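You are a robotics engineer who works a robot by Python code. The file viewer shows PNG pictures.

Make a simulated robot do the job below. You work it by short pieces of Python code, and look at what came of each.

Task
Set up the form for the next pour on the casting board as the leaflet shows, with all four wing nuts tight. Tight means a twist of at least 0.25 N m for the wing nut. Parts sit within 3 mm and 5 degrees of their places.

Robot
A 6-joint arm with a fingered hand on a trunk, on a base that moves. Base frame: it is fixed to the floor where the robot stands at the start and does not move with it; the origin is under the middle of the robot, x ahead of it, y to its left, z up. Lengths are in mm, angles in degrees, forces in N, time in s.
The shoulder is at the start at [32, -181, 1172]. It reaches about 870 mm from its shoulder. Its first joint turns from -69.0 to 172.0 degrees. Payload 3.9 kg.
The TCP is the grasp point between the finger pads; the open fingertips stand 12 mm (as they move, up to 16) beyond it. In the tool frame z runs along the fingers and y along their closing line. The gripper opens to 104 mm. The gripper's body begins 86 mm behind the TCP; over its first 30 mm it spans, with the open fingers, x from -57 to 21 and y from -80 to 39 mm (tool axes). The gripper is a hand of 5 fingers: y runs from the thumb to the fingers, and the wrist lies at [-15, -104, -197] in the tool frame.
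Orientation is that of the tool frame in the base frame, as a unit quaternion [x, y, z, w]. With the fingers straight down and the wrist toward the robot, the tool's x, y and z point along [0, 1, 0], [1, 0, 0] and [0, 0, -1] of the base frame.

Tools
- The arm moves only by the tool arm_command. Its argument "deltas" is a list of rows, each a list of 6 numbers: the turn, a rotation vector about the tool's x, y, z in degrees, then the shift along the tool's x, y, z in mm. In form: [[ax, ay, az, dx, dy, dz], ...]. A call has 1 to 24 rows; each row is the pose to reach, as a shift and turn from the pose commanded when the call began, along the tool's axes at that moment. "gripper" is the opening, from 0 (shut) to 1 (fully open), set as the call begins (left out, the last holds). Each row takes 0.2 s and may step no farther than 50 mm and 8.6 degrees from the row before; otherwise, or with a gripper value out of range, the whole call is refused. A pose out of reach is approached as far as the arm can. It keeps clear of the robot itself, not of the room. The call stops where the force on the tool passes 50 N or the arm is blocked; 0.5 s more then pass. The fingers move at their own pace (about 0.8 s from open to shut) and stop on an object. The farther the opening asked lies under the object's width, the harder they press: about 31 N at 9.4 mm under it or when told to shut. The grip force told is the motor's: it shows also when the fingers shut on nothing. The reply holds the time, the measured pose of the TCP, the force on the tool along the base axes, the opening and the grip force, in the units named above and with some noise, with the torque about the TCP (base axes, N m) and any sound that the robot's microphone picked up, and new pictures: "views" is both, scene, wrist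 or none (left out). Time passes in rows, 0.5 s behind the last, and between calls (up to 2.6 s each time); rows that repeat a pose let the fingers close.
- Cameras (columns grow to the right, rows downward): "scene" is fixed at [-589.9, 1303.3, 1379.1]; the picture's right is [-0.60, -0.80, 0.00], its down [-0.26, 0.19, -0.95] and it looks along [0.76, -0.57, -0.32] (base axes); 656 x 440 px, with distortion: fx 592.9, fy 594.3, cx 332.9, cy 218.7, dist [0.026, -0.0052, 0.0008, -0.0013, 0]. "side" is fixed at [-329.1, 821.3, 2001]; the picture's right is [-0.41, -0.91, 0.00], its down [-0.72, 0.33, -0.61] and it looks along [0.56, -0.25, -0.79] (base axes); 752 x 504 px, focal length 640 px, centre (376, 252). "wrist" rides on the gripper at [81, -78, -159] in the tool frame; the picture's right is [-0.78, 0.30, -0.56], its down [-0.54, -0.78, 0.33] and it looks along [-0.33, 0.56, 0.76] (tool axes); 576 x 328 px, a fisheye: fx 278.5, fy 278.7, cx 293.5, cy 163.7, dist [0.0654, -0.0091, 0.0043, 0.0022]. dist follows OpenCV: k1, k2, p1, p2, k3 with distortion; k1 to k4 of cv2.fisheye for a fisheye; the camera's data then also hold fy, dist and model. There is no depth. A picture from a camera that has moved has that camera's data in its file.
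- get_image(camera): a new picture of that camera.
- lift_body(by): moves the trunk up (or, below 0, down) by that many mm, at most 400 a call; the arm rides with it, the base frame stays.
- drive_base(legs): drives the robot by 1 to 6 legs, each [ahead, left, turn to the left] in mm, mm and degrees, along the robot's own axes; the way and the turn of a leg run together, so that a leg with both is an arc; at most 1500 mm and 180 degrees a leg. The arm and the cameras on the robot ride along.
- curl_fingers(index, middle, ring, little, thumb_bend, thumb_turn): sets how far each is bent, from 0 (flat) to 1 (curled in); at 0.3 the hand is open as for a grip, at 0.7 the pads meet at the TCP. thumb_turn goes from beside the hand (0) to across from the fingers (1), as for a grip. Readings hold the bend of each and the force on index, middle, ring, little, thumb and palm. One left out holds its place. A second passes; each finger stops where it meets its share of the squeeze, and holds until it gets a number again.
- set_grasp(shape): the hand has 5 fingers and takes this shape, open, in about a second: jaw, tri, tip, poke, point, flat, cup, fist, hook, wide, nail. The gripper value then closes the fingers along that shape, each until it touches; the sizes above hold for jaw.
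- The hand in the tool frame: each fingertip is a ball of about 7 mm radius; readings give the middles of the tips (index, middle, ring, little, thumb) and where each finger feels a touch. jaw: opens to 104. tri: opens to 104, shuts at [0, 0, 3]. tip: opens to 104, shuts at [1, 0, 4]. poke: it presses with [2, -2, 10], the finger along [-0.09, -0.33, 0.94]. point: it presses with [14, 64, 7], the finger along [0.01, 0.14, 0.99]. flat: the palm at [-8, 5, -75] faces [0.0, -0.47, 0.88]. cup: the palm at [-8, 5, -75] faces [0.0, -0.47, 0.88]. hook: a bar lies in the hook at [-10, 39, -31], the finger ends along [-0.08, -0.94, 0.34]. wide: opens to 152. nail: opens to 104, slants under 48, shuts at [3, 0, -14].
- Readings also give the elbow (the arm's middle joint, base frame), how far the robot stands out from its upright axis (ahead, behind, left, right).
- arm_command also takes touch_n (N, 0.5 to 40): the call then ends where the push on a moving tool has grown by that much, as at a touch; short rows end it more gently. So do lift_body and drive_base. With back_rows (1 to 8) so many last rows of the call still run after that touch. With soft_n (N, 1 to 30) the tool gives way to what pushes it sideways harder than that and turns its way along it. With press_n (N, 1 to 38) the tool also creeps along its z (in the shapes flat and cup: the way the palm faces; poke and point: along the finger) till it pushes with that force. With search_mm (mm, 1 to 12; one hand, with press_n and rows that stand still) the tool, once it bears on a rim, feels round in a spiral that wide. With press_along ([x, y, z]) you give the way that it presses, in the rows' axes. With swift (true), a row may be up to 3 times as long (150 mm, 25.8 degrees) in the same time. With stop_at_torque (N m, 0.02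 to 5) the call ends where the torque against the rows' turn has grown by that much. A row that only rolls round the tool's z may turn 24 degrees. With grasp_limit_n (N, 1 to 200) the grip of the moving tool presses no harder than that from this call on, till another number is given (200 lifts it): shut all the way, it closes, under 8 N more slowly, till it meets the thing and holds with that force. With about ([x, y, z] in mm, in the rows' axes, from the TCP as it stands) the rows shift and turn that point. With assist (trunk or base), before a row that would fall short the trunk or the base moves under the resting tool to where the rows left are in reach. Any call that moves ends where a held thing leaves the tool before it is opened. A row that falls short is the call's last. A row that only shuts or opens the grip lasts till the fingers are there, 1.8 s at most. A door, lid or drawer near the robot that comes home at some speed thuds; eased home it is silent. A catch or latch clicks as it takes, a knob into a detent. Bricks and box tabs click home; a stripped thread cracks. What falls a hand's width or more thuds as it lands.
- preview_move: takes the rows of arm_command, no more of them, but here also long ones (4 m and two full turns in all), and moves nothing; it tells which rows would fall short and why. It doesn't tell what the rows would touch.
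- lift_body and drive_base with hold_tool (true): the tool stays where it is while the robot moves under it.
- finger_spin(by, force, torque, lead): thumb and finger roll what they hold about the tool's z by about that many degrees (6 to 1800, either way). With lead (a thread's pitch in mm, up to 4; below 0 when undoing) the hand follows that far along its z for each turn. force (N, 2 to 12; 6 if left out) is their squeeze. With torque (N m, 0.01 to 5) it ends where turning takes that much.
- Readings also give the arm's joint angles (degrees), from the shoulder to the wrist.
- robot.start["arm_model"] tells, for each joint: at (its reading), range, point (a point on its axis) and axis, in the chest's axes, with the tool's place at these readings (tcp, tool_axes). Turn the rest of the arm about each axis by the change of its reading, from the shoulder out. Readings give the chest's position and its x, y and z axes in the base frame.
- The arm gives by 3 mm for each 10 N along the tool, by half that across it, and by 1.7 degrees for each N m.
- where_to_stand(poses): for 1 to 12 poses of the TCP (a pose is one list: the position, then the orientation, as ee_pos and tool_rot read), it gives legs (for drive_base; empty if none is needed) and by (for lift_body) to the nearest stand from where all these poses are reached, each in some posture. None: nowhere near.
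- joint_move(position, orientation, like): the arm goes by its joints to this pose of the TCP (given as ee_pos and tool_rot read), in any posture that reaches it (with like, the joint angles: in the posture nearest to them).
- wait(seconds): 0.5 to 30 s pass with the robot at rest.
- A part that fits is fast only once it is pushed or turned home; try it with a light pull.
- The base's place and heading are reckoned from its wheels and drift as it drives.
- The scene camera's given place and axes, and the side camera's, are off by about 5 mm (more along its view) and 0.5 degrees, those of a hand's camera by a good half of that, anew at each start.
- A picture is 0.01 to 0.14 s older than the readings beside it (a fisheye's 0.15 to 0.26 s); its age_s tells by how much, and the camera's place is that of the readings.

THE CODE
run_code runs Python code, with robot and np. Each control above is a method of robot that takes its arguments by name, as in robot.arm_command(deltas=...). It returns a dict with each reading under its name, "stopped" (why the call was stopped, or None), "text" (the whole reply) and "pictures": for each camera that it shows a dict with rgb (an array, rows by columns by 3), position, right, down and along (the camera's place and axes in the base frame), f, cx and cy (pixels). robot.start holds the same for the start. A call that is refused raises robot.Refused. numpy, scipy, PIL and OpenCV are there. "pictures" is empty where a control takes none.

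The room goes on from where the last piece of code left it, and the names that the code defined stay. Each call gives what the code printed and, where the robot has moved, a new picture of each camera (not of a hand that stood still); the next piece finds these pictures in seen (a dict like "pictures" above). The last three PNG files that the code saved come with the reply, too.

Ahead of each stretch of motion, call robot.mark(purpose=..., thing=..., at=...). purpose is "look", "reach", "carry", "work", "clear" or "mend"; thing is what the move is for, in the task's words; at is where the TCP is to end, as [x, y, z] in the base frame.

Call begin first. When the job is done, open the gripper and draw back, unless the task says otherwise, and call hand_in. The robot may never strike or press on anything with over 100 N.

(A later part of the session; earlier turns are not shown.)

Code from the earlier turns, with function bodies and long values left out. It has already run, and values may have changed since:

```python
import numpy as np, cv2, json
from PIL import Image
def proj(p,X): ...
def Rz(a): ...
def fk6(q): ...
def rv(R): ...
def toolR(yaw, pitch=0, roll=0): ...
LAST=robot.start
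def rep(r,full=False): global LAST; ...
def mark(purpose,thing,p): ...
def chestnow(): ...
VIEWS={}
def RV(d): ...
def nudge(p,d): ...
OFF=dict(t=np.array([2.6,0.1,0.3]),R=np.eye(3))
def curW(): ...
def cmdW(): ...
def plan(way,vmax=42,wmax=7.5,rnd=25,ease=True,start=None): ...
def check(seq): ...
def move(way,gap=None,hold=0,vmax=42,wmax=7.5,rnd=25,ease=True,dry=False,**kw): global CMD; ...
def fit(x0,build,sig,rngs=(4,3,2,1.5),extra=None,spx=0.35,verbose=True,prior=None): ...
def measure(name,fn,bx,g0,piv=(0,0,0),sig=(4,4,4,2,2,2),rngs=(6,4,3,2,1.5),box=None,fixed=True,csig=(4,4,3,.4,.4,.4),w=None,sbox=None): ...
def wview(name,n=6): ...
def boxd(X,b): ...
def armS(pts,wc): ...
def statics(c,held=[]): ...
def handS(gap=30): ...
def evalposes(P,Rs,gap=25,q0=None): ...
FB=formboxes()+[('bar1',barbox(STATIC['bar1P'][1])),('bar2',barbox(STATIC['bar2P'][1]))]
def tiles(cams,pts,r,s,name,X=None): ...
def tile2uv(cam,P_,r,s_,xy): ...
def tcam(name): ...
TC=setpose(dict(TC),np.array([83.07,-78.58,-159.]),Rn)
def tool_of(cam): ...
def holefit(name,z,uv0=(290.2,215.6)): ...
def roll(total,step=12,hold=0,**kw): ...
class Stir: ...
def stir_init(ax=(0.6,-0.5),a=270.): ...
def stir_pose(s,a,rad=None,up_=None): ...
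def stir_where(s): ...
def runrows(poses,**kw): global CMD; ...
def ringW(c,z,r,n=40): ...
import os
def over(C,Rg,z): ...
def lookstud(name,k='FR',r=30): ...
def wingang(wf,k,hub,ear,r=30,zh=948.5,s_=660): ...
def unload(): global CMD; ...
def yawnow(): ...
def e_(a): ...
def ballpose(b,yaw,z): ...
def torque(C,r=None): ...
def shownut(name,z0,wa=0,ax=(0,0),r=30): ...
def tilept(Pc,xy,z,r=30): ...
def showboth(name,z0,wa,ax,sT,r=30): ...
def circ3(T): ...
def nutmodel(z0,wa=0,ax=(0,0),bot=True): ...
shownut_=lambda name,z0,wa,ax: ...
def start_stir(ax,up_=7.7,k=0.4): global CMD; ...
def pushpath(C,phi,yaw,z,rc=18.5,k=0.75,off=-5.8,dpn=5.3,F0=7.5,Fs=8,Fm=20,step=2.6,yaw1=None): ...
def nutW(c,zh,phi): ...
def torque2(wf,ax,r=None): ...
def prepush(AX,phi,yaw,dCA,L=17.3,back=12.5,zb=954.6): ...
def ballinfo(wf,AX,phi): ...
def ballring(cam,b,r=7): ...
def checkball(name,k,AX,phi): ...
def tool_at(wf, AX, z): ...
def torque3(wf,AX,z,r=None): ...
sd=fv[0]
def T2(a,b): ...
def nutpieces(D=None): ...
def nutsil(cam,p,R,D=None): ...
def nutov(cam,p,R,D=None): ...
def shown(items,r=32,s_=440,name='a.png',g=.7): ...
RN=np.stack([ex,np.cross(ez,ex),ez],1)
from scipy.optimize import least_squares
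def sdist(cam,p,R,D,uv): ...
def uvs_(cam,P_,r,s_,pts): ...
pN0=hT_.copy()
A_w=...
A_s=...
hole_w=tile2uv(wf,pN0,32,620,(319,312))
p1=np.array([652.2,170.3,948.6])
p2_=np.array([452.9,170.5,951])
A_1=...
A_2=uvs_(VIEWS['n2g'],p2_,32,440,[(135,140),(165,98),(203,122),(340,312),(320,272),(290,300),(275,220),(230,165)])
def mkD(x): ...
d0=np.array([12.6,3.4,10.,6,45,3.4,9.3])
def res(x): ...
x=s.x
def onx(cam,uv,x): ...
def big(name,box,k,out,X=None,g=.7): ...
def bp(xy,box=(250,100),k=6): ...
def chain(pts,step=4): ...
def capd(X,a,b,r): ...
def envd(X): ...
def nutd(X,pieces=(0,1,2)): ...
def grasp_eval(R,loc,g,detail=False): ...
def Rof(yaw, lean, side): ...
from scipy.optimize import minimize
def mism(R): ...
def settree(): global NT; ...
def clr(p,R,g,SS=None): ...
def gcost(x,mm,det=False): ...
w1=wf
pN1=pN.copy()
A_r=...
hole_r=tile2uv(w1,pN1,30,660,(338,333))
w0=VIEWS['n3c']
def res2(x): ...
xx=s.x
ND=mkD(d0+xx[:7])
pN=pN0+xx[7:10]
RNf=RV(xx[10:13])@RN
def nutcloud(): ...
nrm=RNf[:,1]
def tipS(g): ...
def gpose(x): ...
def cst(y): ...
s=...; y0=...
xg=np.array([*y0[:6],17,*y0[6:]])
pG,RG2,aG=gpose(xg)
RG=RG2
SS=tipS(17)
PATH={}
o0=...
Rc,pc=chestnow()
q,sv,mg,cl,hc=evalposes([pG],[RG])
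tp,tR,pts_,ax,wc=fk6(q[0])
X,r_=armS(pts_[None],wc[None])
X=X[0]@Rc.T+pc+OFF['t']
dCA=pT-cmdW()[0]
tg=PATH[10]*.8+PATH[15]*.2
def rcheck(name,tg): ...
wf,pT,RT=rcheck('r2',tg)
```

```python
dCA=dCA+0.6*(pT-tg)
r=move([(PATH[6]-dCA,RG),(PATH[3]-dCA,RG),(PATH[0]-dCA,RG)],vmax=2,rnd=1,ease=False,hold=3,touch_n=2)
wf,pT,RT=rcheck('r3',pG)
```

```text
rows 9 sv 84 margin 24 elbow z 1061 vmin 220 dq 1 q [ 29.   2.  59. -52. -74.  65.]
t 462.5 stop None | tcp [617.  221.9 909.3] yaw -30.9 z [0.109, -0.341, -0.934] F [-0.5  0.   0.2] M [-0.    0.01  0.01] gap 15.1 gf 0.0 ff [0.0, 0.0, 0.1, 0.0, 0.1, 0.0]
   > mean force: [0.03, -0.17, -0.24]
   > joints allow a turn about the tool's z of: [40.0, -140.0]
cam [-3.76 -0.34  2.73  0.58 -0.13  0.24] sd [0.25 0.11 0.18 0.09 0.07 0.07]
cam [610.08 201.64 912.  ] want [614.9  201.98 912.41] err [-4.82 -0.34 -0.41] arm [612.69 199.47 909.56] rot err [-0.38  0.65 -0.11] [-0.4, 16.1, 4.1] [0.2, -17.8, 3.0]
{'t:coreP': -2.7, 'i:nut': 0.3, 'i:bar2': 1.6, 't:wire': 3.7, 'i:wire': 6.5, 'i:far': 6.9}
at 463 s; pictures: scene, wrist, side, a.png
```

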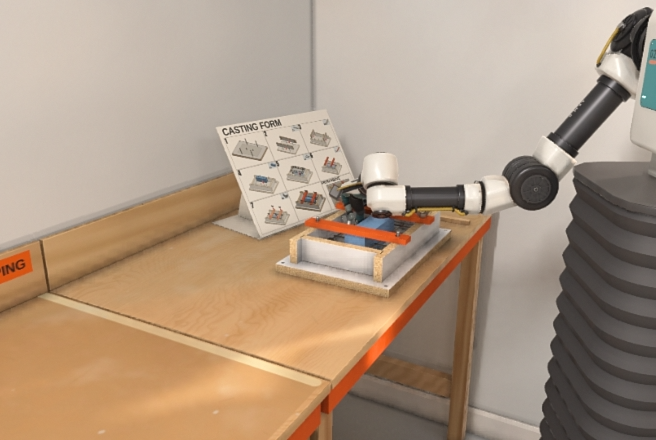

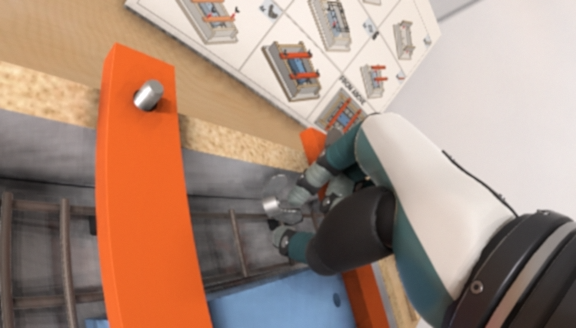

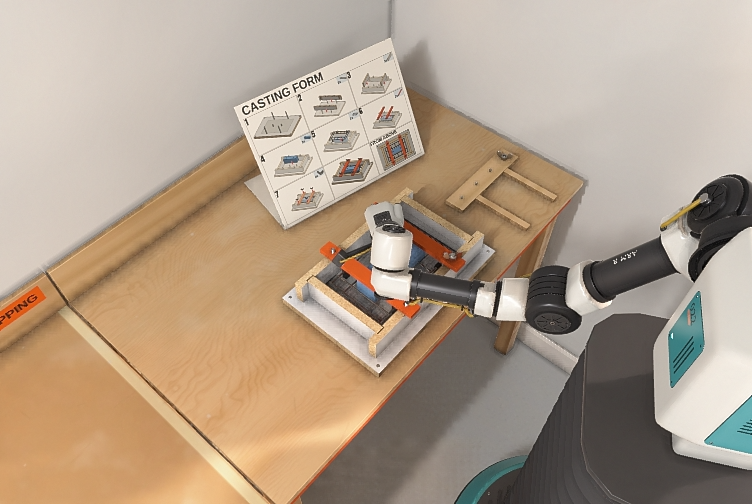

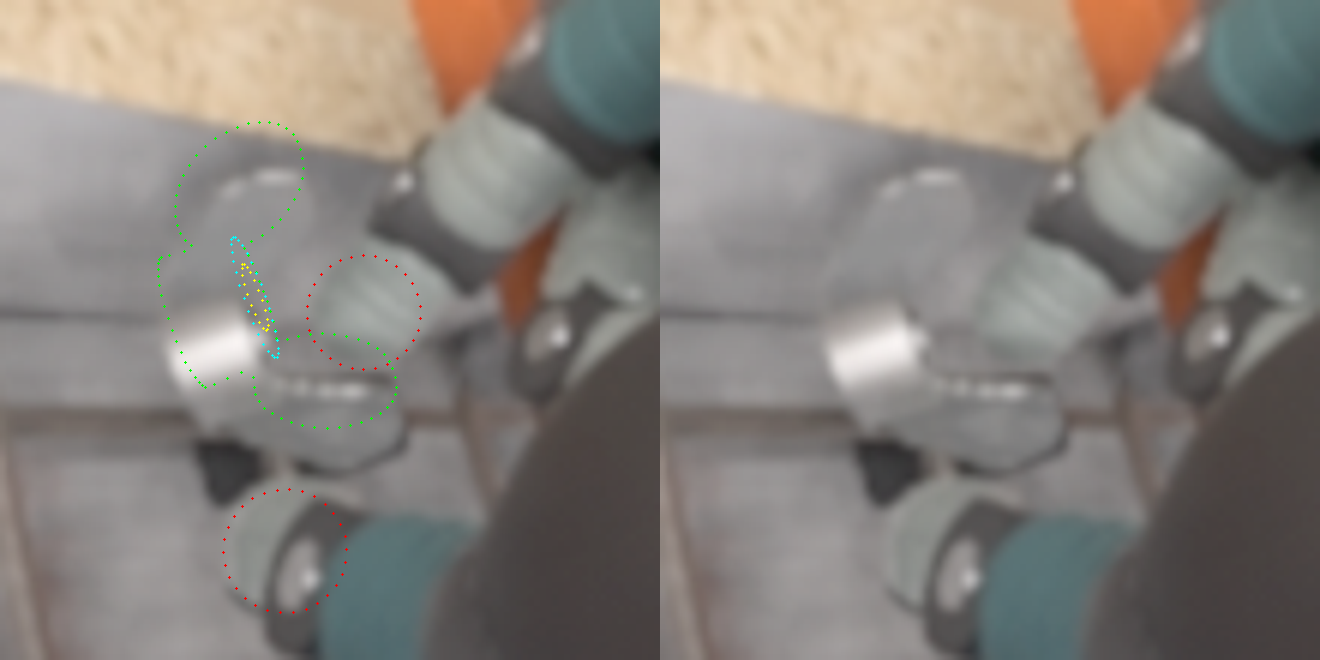

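```python
w=wview('r3'); w=nudge(w,np.array([4,.6,3.6,-.56,-.25,.07])); st=statics(w,[])
xc,sd_=fit(np.zeros(6),lambda x:[(nudge(w,x),st)],(2,2,2,.3,.3,.3),rngs=(3,2,1.5),verbose=True); wf=nudge(w,xc); VIEWS['r3']=wf; pT,RT=tool_of(wf)
print(xc,'cam',pT,'err',pT-pG,'arm',curW()[0]); print({k:round(float(v),1) for k,v in sorted(clr(pT,RT,17).items(),key=lambda kv:kv[1])[:6]})
cB=pN+RNf@np.array([-ND['ec'][0],0,ND['ec'][1]]); print('ear B centre in tool',RT.T@(cB-pT),'ear normal',RT.T@nrm,'axis',RT.T@RNf[:,2])
c2=dict(wf); c2['rgb']=(255*(wf['rgb']/255.)**.65).astype(np.uint8); Pq=np.array([620,203,912.])
X=nutov(wf,pN,RNf)+[(ballring(wf,pT+RT@s_[:3]),(255,0,0)) for s_ in (SS[0][0],SS[1][0])]+[(np.linspace(pT+RT@[0,-12,3.5],pT+RT@[0,12,3.5],25),(255,0,255)),(cB[None],(0,0,255))]
tiles([c2],[Pq],34,660,'t.png',X); a=np.array(Image.open('t.png')); tiles([c2],[Pq],34,660,'t.png'); Image.fromarray(np.hstack([a,np.array(Image.open('t.png'))])).save('a.png'); os.remove('t.png')
```

```text
n,med px [(106, 0.5)]
[ 0.4  -0.13  1.13  0.03 -0.04  0.04] cam [614.74 202.75 912.49] err [-0.16  0.77  0.08] arm [612.69 199.47 909.56]
{'i:far': 2.2, 'i:bar2': 2.4, 't:coreP': 2.5, 'i:nut': 3.1, 't:wire': 5.2, 'i:wire': 6.8}
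ear B centre in tool [-1.49  1.93  4.37] ear normal [ 0.04 -0.8  -0.6 ] axis [-0.52  0.49 -0.7 ]
at 463 s; pictures: a.png
```

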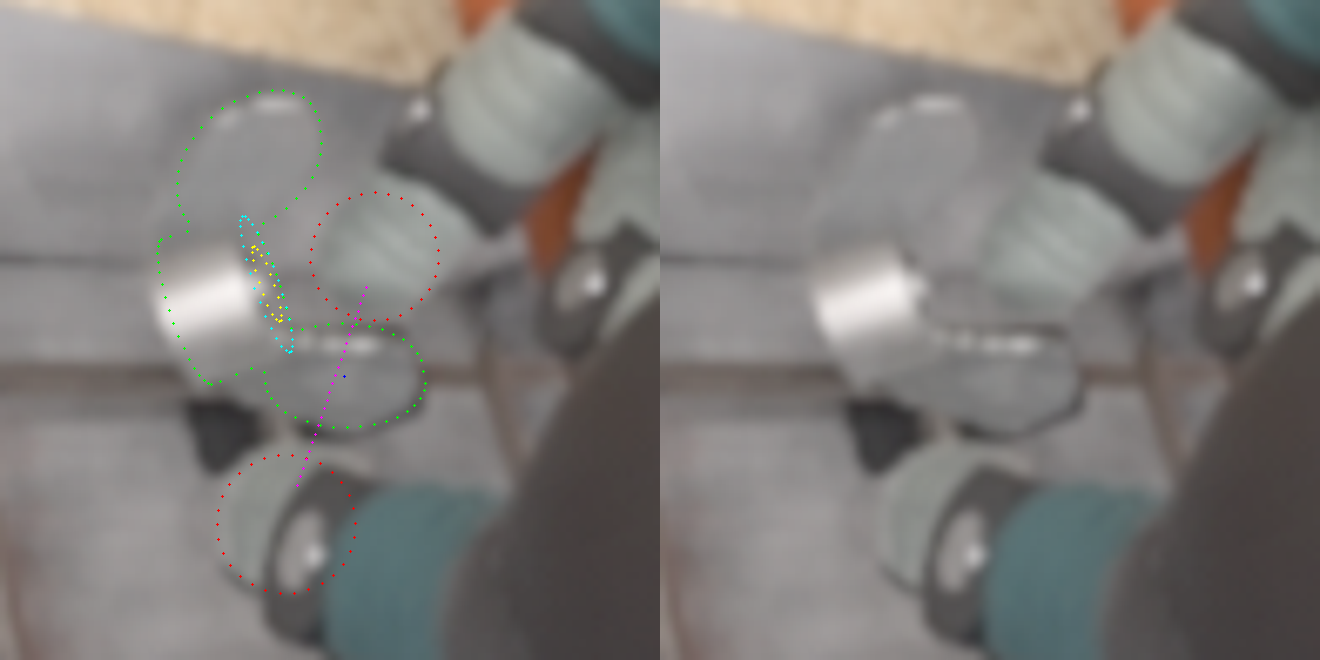

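```python
p,R=cmdW(); p2=p+R@np.array([-0.3,1.5,0.7])
r=runrows([(p2,R)]*2)
r=runrows([(p2,R)]*6,gripper=0,grasp_limit_n=15); print(r['fingertips'],r.get('touch'))
w=wview('r4'); c2=tcam('r4'); c2['rgb']=(255*(c2['rgb']/255.)**.65).astype(np.uint8); tiles([c2],[np.array([8,0,5.])],40,800,'a.png')
```

```text
rows 2 sv 84 margin 25 elbow z 1062 vmin 219 dq 1 q [ 29.   2.  59. -52. -74.  65.]
t 463.0 stop None | tcp [617.  221.9 909.1] yaw -30.9 z [0.109, -0.341, -0.934] F [-1.2  1.1  0. ] M [-0.03 -0.01 -0.01] gap 15.1 gf 0.1 ff [0.9, 0.0, 0.1, 0.0, 0.0, 0.0]
   > touch: [[2.4, 29.1, -17.3], -, -, -, -]
   > joints allow a turn about the tool's z of: [40.0, -140.0]
rows 6 sv 84 margin 25 elbow z 1062 vmin 219 dq 1 q [ 29.   2.  59. -52. -74.  65.]
t 465.1 stop None | tcp [617.1 221.9 908.9] yaw -30.8 z [0.109, -0.341, -0.934] F [0.6 0.2 0.7] M [-0.04 -0.01  0.  ] gap 0.1 gf 6.9 ff [6.6, 0.0, 0.0, 0.1, 6.9, 0.0]
   > mean force: [-0.17, 0.42, 0.12]
   > touch: [[2.1, -1.1, 3.5], -, -, -, [1.0, -5.9, 3.4]]
   > joints allow a turn about the tool's z of: [40.0, -140.0]
[[1.6, 2.9, 3.0], [-8.6, -3.9, -56.5], [-24.9, -6.4, -64.0], [-36.5, -6.4, -69.3], [-0.1, -10.2, 2.9]] [[2.1, -1.1, 3.5], None, None, None, [1.0, -5.9, 3.4]]
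at 465 s; pictures: scene, wrist, side, a.png
```

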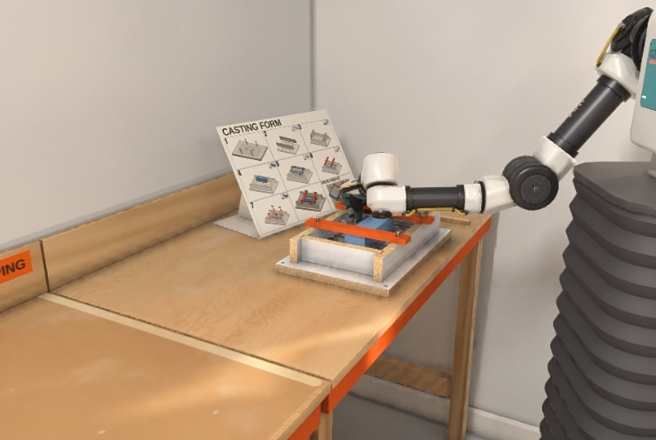

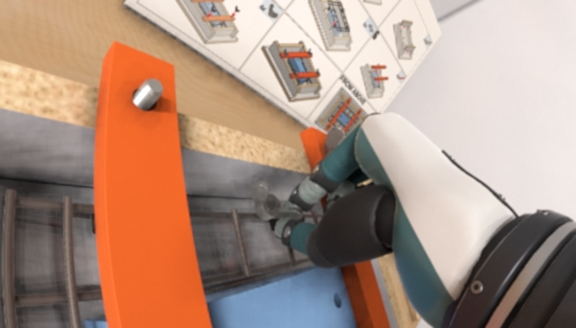

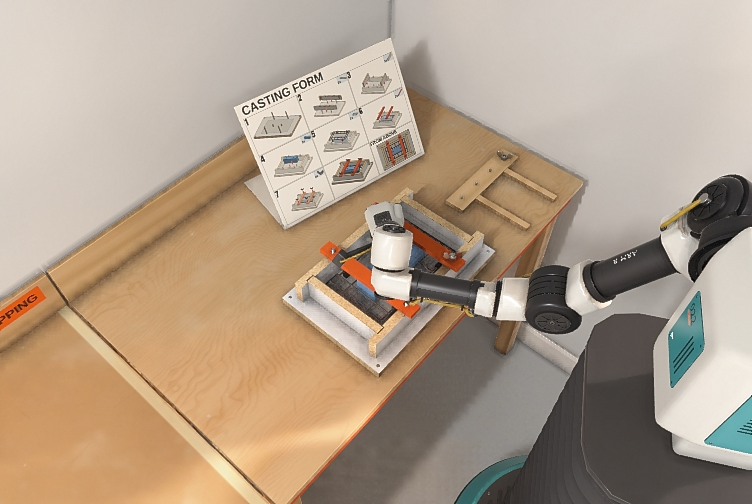

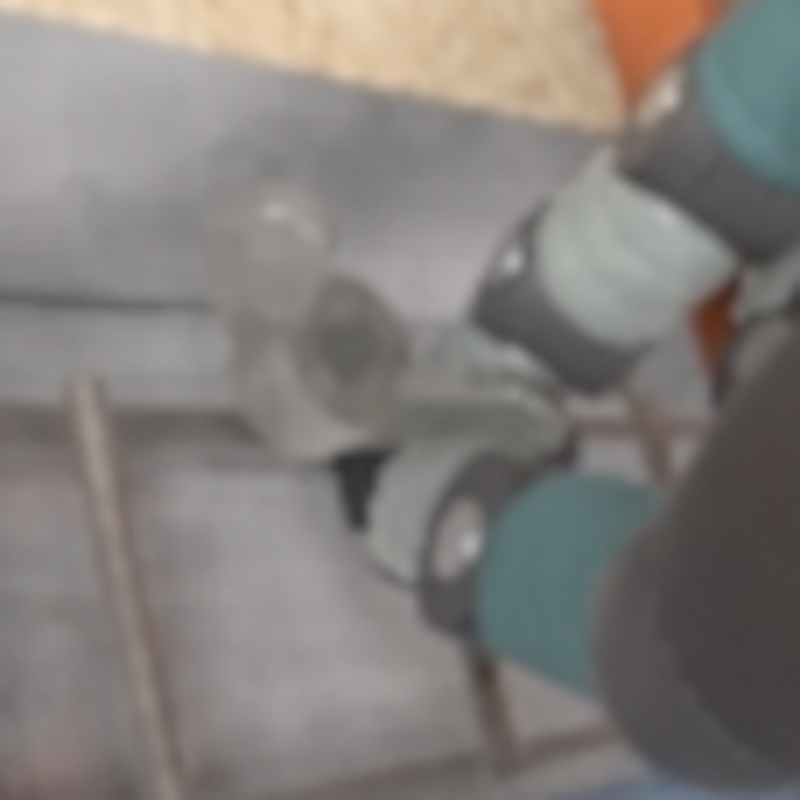

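```python
r=rep(robot.wait(seconds=0.6)); print(r['fingertips'])
w=wview('r5'); c2=tcam('r5'); c2['rgb']=np.clip(255*((c2['rgb']/255.-.15)/.55).clip(0,1)**.9,0,255).astype(np.uint8)
# guess: ear B centre at the pinch, ear normal along y, wing line in the x-z plane
def guess(beta,gam=0,d=(0,0,0)):
    ex=np.array([np.cos(np.radians(beta)),0,-np.sin(np.radians(beta))]); ez=np.array([-np.sin(np.radians(beta)),0,-np.cos(np.radians(beta))]); R=Rz(gam)@np.stack([ex,np.cross(ez,ex),ez],1)
    return np.array([0,-3.6,3.5])+d-R@np.array([-ND['ec'][0],0,ND['ec'][1]]),R
pg,Rg_=guess(25,8); Pq=np.array([10,0,3.])
tiles([c2],[Pq],34,660,'t.png',nutov(TC,pg,Rg_)); a=np.array(Image.open('t.png')); tiles([c2],[Pq],34,660,'t.png'); Image.fromarray(np.hstack([a,np.array(Image.open('t.png'))])).save('a.png'); os.remove('t.png'); print(pg)
```

```text
t 465.7 stop None | tcp [617.1 221.9 908.9] yaw -30.8 z [0.109, -0.341, -0.934] F [0.3 0.5 0.7] M [-0.03 -0.03 -0.02] gap 0.1 gf 6.5 ff [6.7, 0.0, 0.0, 0.0, 6.7, 0.1]
   > mean force: [-0.38, 0.48, 0.35]
   > touch: [[1.8, -1.8, 3.0], -, -, -, [1.4, -6.1, 3.1]]
[[1.6, 2.9, 3.0], [-8.7, -2.2, -58.2], [-24.7, -5.0, -65.1], [-37.0, -5.7, -71.1], [-0.1, -10.2, 2.9]]
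[13.83 -1.66  0.81]
at 466 s; pictures: scene, wrist, side, a.png
```

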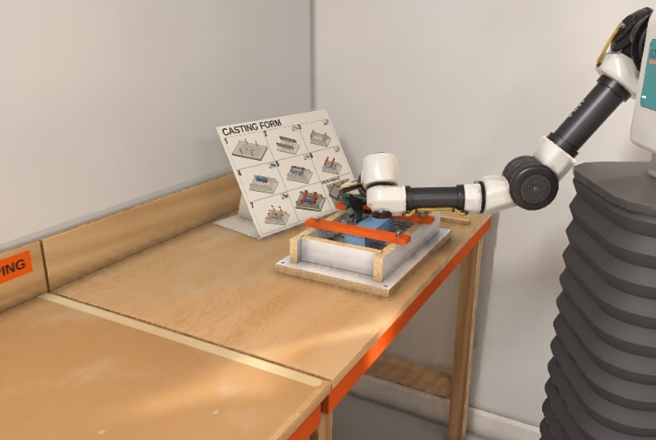

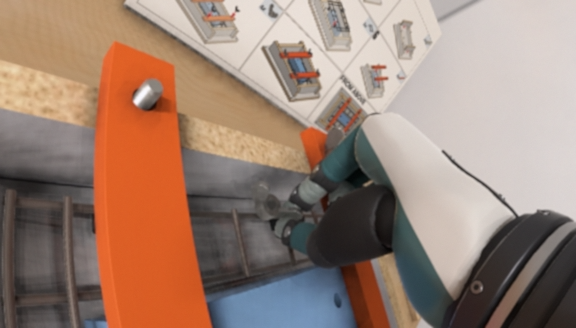

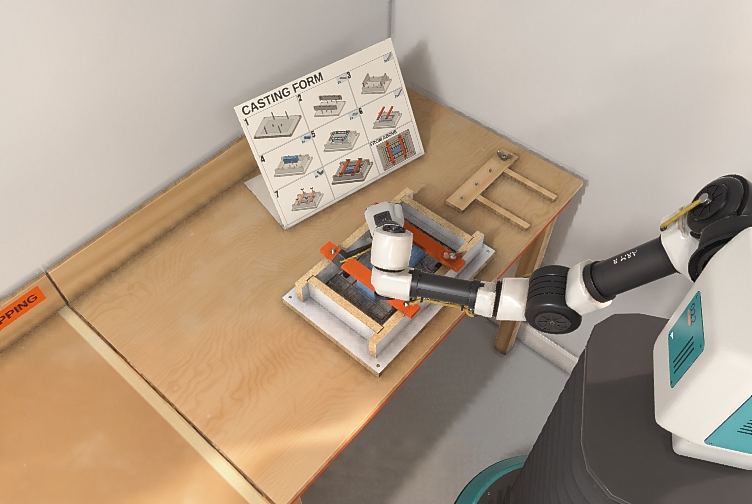

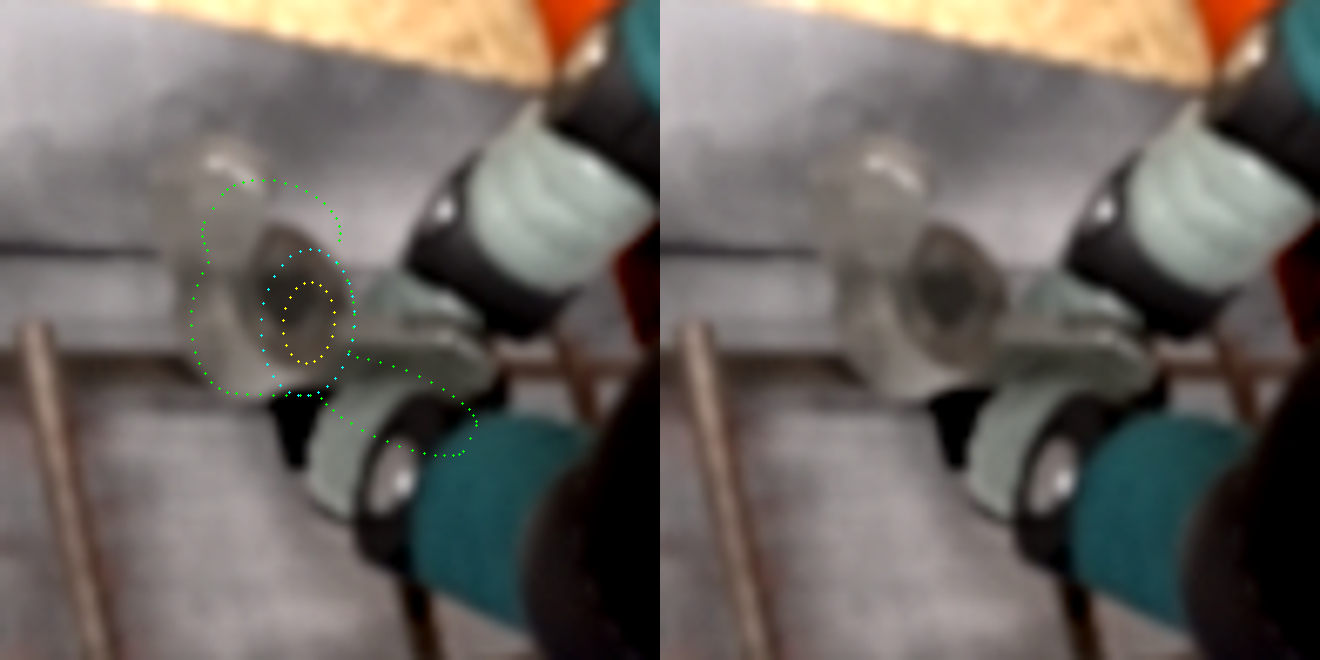

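```python
def fitnut(pts,hole,Pq,r,p0_,R0_,pin=None,pn=None):
    uv=uvs_(TC,Pq,r,660,pts); h_=tile2uv(TC,Pq,r,660,hole)
    def rs(x):
        p=p0_+x[:3]; R=RV(x[3:])@R0_; o=[sdist(TC,p,R,ND,uv)/.4,(proj(TC,p)[0]-h_)/.25,x[:3]/8,x[3:]/30]
        if pin is not None: o.append([(R[:,1]@(pin-p))/.4])
        if pn is not None: o.append(np.cross(R[:,1],pn)/.25)
        return np.concatenate(o)
    s=least_squares(rs,np.zeros(6),loss='soft_l1'); p=p0_+s.x[:3]; R=RV(s.x[3:])@R0_
    print('p',p.round(1),'axis',R[:,2].round(2),'wing',R[:,0].round(2),'n',R[:,1].round(2),'cost %.1f'%s.cost,'sd',np.sqrt(np.diag(np.linalg.inv(s.jac.T@s.jac))).round(1))
    if pin is not None: print('pinch in nut frame',(R.T@(pin-p)).round(1))
    return p,R
def showfit(name,p,R,Pq,r,lo=.15,hi=.7,out='a.png',X=()):
    c2=tcam(name); c2['rgb']=np.clip(255*((c2['rgb']/255.-lo)/(hi-lo)).clip(0,1)**.9,0,255).astype(np.uint8)
    tiles([c2],[Pq],r,660,'t.png',nutov(TC,p,R)+list(X)); a=np.array(Image.open('t.png')); tiles([c2],[Pq],r,660,'t.png'); Image.fromarray(np.hstack([a,np.array(Image.open('t.png'))])).save(out); os.remove('t.png')
pin=np.array([1.6,-4,3.]); pg,Rg_=guess(5,8,(2,2,0))
pH,RH=fitnut([(175,300),(195,365),(245,398),(290,392),(155,190),(185,145),(220,133),(258,150),(270,190),(400,318),(450,320),(485,345),(492,378),(310,235),(342,280)],(287,292),Pq,34,pg,Rg_,pin,np.array([0,1.,0]))
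showfit('r5',pH,RH,Pq,34,X=[(pin[None],(255,0,0))])
pT2=pT+RT@np.array([0,0.5,0.5]); Ps=[(q_@RH.T+pH)@RT.T+pT2 for q_ in nutpieces()]
for q_ in Ps: print(q_.min(0).round(1),q_.max(0).round(1))
print('axis W',RT@RH[:,2],'wing W',RT@RH[:,0])
```

```text
p [17.9 -1.6 -2.4] axis [-0.11  0.17 -0.98] wing [ 0.99  0.09 -0.1 ] n [ 0.07 -0.98 -0.18] cost 12.5 sd [0.5 0.4 1.  1.3 1.7 1.4]
pinch in nut frame [-16.9   0.2  -3.8]
[616.1 208.9 900. ] [632.1 225.4 911. ]
[627.5 223.  904. ] [637.6 235.4 919.8]
[610.  202.5 906.5] [620.3 213.6 923.1]
axis W [-0.02  0.15  0.99] wing W [ 0.63  0.77 -0.1 ]
at 466 s; pictures: a.png
```

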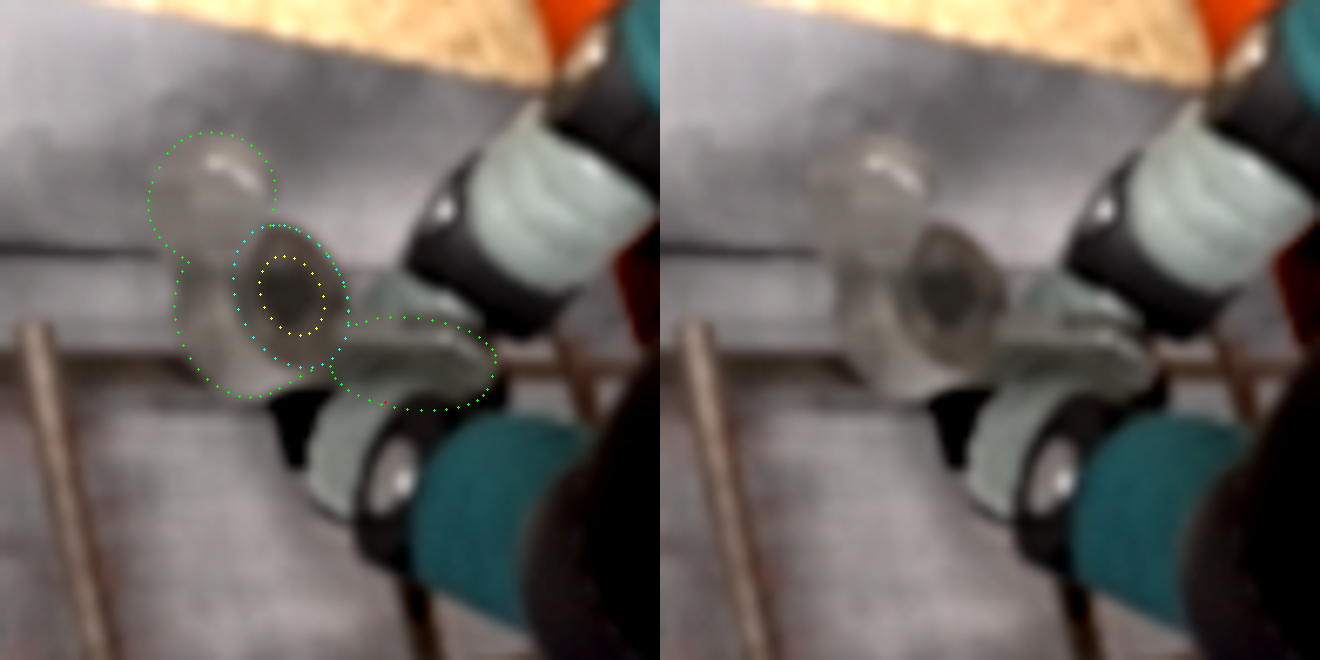

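```python
p,R=cmdW(); mark('mend','wing nut 3: lift it out of the form',p+[0,8,45])
r=move([(p+[-0.3,1.6,5],R)],vmax=1.3,ease=False,hold=2); print(r['fingertips'],r.get('touch'))
w=wview('r6'); showfit('r6',pH,RH,Pq,34,X=[(pin[None],(255,0,0))])
```

```text
rows 7 sv 84 margin 25 elbow z 1062 vmin 219 dq 0 q [ 29.   2.  59. -52. -75.  64.]
t 467.2 stop None | tcp [617.4 222.3 915. ] yaw -30.8 z [0.11, -0.343, -0.933] F [ 0.7 -0.7  0.3] M [-0.01 -0.02 -0.02] gap 0.1 gf 6.7 ff [6.7, 0.0, 0.0, 0.0, 6.5, 0.0]
   > mean force: [-0.34, 0.12, 0.02]
   > touch: [[1.7, -1.5, 2.9], -, -, -, [1.3, -5.5, 2.4]]
   > joints allow a turn about the tool's z of: [40.0, -140.0]
[[1.6, 2.9, 3.0], [-8.7, -2.2, -58.2], [-24.7, -5.0, -65.1], [-37.0, -5.7, -71.1], [-0.1, -10.2, 2.9]] [[1.7, -1.5, 2.9], None, None, None, [1.3, -5.5, 2.4]]
at 467 s; pictures: scene, wrist, side, a.png
```

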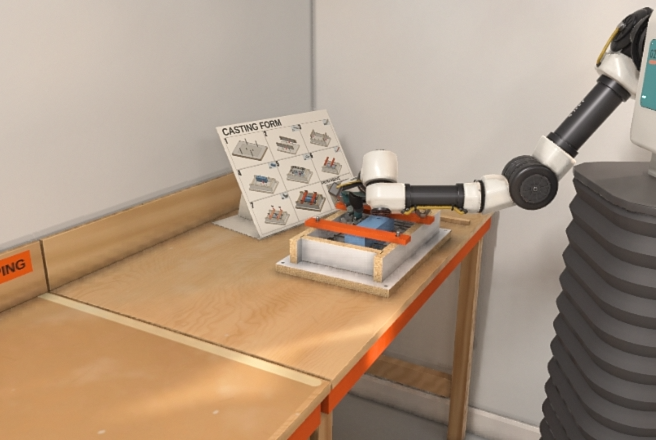

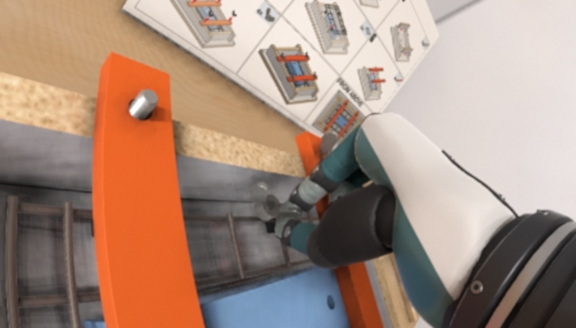

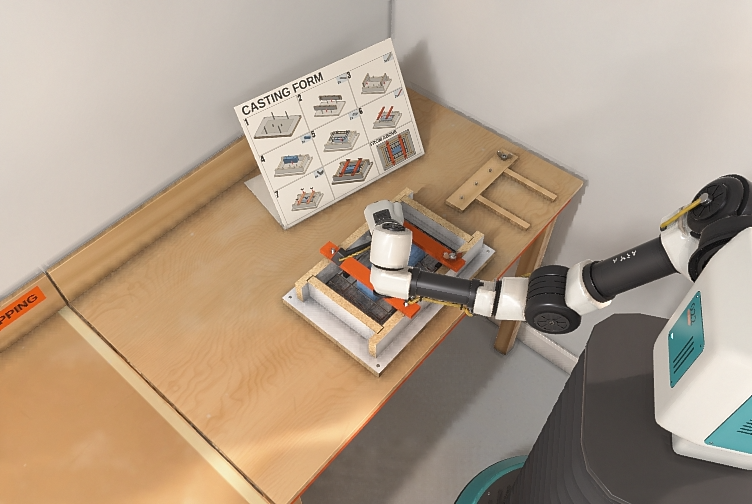

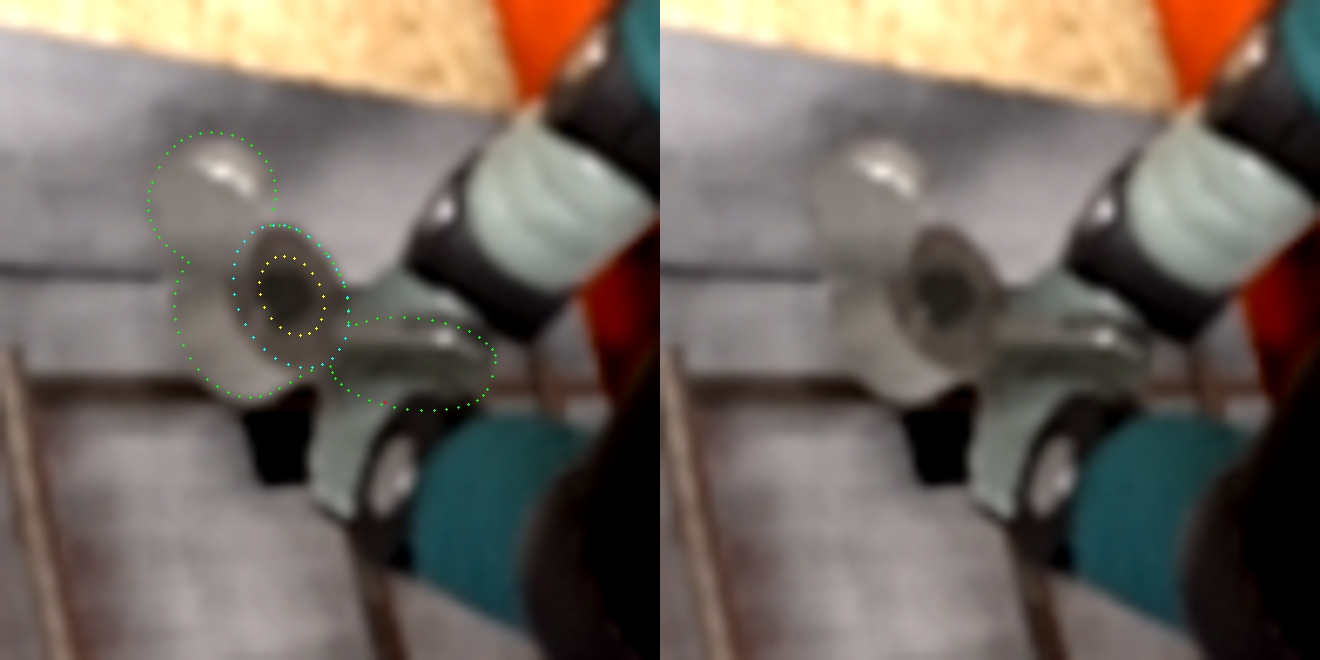

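```python
p,R=cmdW(); dC=np.array([2.4,2.4,2.6]); hubT=R@pH
tgt=np.array([552,242,0])-hubT-dC; tgt[2]=926.8+12.8-dC[2]+5
way=[(p+[-1,4,10],R),(p+[-3,9,24],R),(np.array([600,218,tgt[2]+4]),R),(np.array([tgt[0]+6,tgt[1],tgt[2]+4]),R),(tgt,R)]
print(p,tgt,check(plan(way)))
for q_,_ in way: print({k:round(float(v),1) for k,v in sorted(clr(q_+dC,R,0).items(),key=lambda kv:kv[1])[:5] if 'nut' not in k or 'nut1' in k})
mark('mend','wing nut 3: set it on the core to regrip it',tgt)
r=move(way,vmax=8,rnd=8,hold=1); print(r['fingertips'],r.get('touch'))
w=wview('r7'); showfit('r7',pH,RH,Pq,34,X=[(pin[None],(255,0,0))],hi=.9)
```

```text
[612.56 200.17 915.37] [540.96 223.8  942.  ] rows 4 sv 88 margin 17 elbow z 1037 vmin 225 dq 7 q [ 20.  -6.  79. -58. -82.  57.]
{'i:bar2': 9.9, 'i:far': 13.5, 't:coreP': 15.0}
{'i:bar2': 14.9, 'i:far': 21.1, 't:coreP': 21.8}
{'t:coreP': 18.4, 'i:bar2': 24.6, 'i:coreP': 30.7, 't:bar2': 32.0}
{'t:coreP': 9.7, 'i:coreP': 13.1, 'i:bar2': 29.7, 't:bar2': 37.1, 'r:coreP': 48.4}
{'t:coreP': 5.6, 'i:coreP': 9.0, 'i:bar2': 29.0, 't:bar2': 36.8, 'r:coreP': 44.4}
rows 15 sv 86 margin 17 elbow z 1037 vmin 221 dq 2 q [ 20.  -6.  79. -58. -82.  57.]
t 470.4 stop None | tcp [545.2 245.1 941.9] yaw -30.8 z [0.104, -0.344, -0.933] F [-0.3 -0.5  0. ] M [-0.01  0.03 -0.04] gap 0.1 gf 6.4 ff [6.7, 0.0, 0.0, 0.0, 6.5, 0.0]
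   > touch: [[2.5, -1.5, 4.4], -, -, -, [1.5, -4.4, 1.9]]
   > joints allow a turn about the tool's z of: [100.0, -150.0]
[[1.6, 2.9, 3.0], [-8.7, -2.2, -58.2], [-24.7, -5.0, -65.1], [-37.0, -5.7, -71.1], [-0.1, -10.2, 2.9]] [[2.5, -1.5, 4.4], None, None, None, [1.5, -4.4, 1.9]]
at 470 s; pictures: scene, wrist, side, a.png
```

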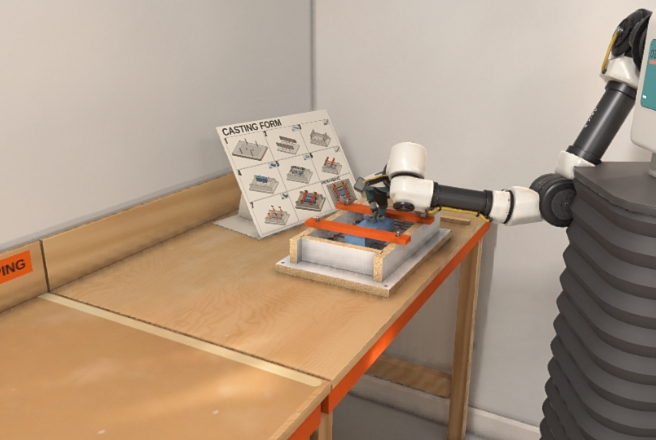

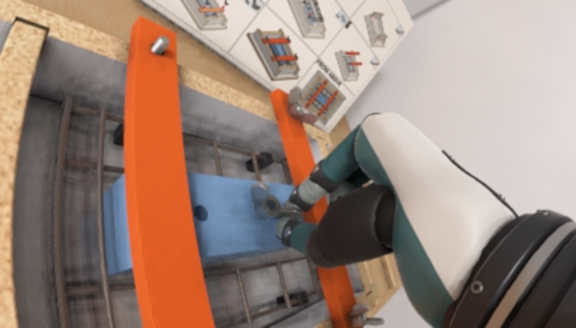

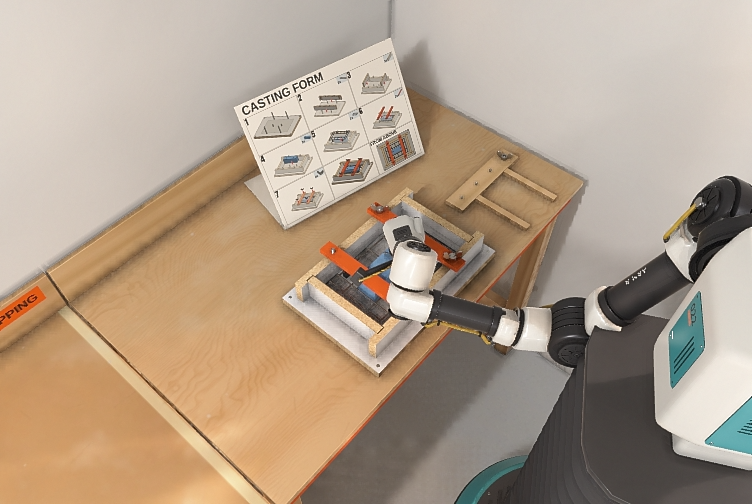

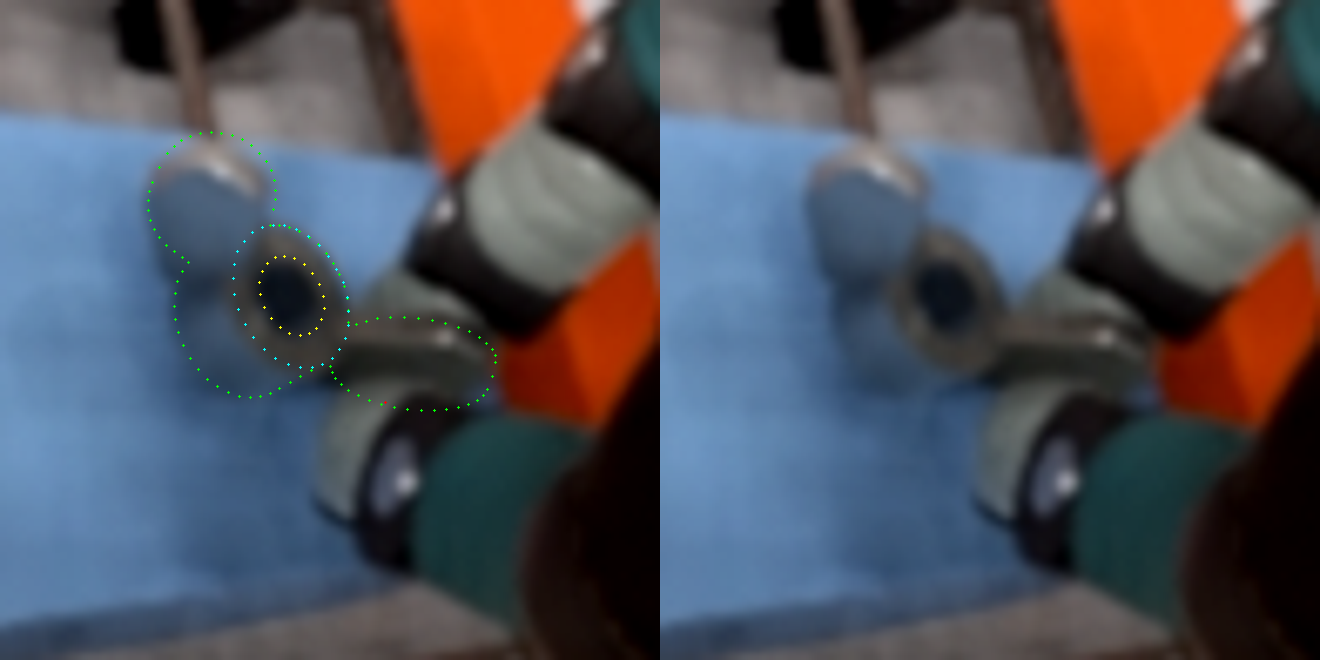

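```python
p,R=cmdW()
r=move([(p+[0,0,-8],R)],vmax=1.2,ease=False,touch_n=1.5); print(r['fingertips'],r.get('touch'),'down',p[2]-curW()[0][2])
w=wview('r8'); showfit('r8',pH,RH,Pq,34,X=[(pin[None],(255,0,0))],hi=.9)
```

```text
rows 7 sv 101 margin 17 elbow z 1037 vmin 232 dq 1 q [ 20.  -6.  77. -58. -82.  59.]
t 471.9 stop stopped in row 5: the force on the tool changed by as much as was asked; the commanded pose now lies on the row's line, as far along as the tool got | tcp [545.8 245.1 938.8] yaw -30.8 z [0.104, -0.344, -0.933] F [ 0.1  0.2 -0.8] M [0.02 0.01 0.03] gap 0.1 gf 8.3 ff [8.3, 0.0, 0.1, 0.0, 8.3, 0.0]
   > touch: [[1.9, -0.8, 3.4], -, -, -, [1.2, -4.9, 3.4]]
   > joints allow a turn about the tool's z of: [90.0, -150.0]
   > stopped in row 5: the force on the tool changed by as much as was asked; the commanded pose now lies on the row's line, as far along as the tool got
[[1.6, 2.9, 3.0], [-8.7, -2.2, -58.2], [-24.7, -5.0, -65.1], [-37.0, -5.7, -71.1], [0.3, -10.4, 3.4]] [[1.9, -0.8, 3.4], None, None, None, [1.2, -4.9, 3.4]] down 3.0079860030059535
at 472 s; pictures: scene, wrist, side, a.png
```

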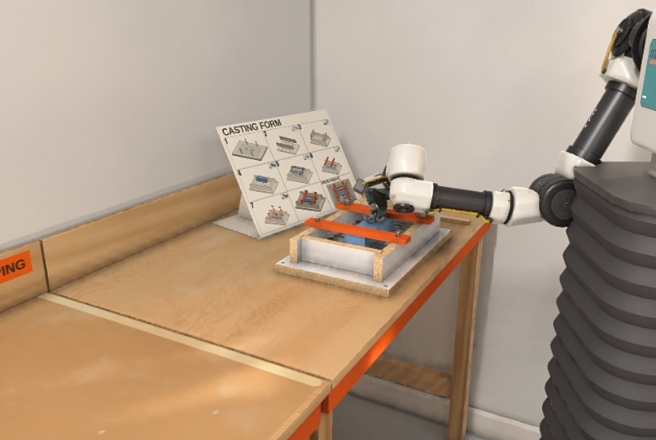

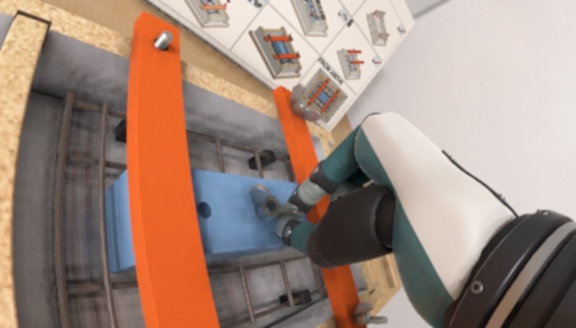

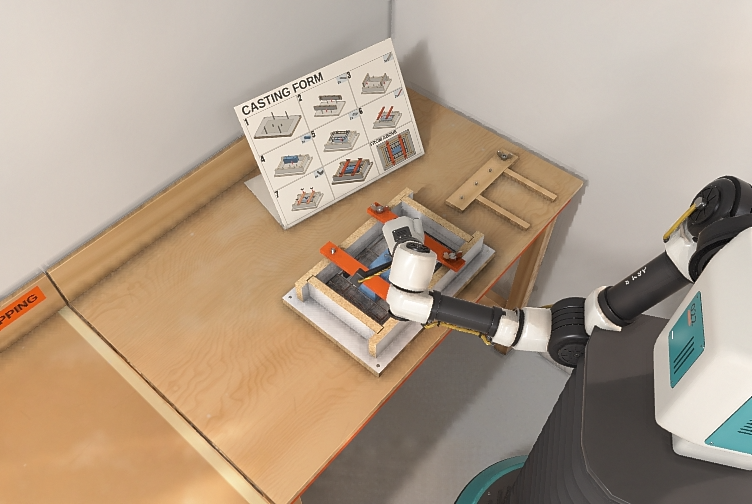

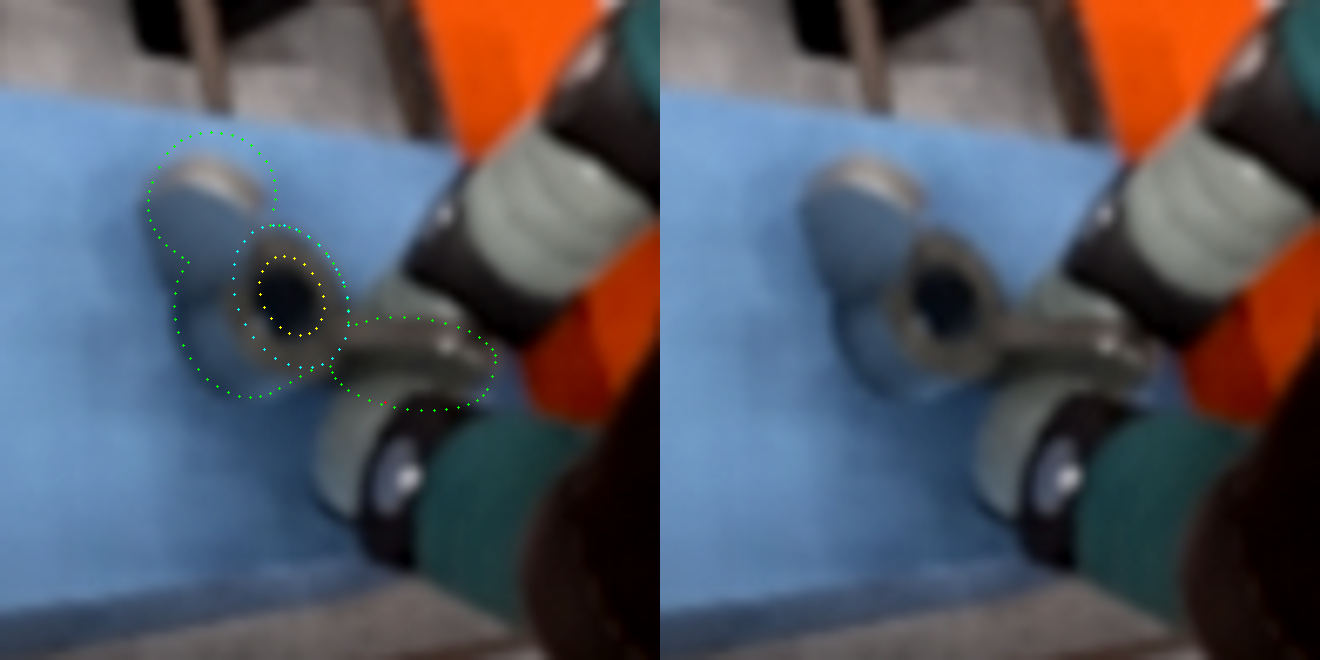

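```python
p,R=cmdW(); hb=p+dC+R@(pH-8.8*RH[:,2]); ph=np.degrees(np.arctan2(*(R@RH[:,0])[[1,0]])); print(hb,ph)
Rg=toolR(ph-90); eC=hb-13.8*e_(ph); eC[2]=926.8+8.8+3.5; tg=eC+[0,0,3.3]-dC; print(p,tg)
mark('mend','wing nut 3: regrip it by the middle of an ear',tg)
r=runrows([(p,R),(p+[0,0,1.5],R),(p+[0,0,2.5],R)],gripper=22/104)
r=move([(tg,Rg)],wmax=5,vmax=4,hold=2)
wf,_=measure('n3e',None,None,None); pT,RT=tool_of(wf); print('cam',pT,'arm',curW()[0],RT[:,2],LAST['fingertips'])
pg=RT.T@(np.array([hb[0],hb[1],935.6])-pT); Rg_=RT.T@Rz(ph); print(pg); showfit('n3e',pg,Rg_,Pq,34,hi=.9,out='b.png')
```

```text
[553.22 240.77 930.5 ] 50.78101949912078
[541.97 224.02 938.99] [542.09 227.68 939.8 ]
rows 3 sv 101 margin 17 elbow z 1038 vmin 233 dq 1 q [ 20.  -6.  78. -58. -82.  58.]
t 474.0 stop None | tcp [544.8 245.3 940.7] yaw -30.8 z [0.101, -0.342, -0.934] F [-2.1  1.2 -1.5] M [-0.01  0.    0.02] gap 22.3 gf 0.0 ff [0.1, 0.1, 0.0, 0.0, 2.3, 0.1]
   > touch: [-, -, -, -, [2.8, -23.5, 12.0]]
   > joints allow a turn about the tool's z of: [90.0, -150.0]
rows 8 sv 103 margin 18 elbow z 1038 vmin 208 dq 5 q [ 22.   0.  86. -33. -91.  61.]
t 475.8 stop None | tcp [544.8 250.4 939.4] yaw -38.1 z [0.001, 0.004, -1.0] F [ 0.2  0.  -0.6] M [ 0.04  0.01 -0.03] gap 21.5 gf 0.0 ff [0.0, 0.0, 0.0, 0.1, 0.0, 0.1]
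   > mean force: [0.08, 0.33, -0.18]
   > joints allow a turn about the tool's z of: [50.0, -170.0]
cam [2.   1.62 2.17 0.12 0.06 0.65] sd [0.27 0.16 0.12 0.06 0.05 0.04]
cam [544.08 230.51 941.51] arm [541.02 229.38 939.59] [ 0.01  0.01 -1.  ] [[-0.1, 17.6, 4.5], [-8.9, -4.1, -46.8], [-25.8, -6.6, -54.6], [-35.5, -8.1, -61.8], [0.4, -19.5, 2.3]]
[13.67  0.47  6.06]
at 476 s; pictures: scene, wrist, side, a.png, b.png
```

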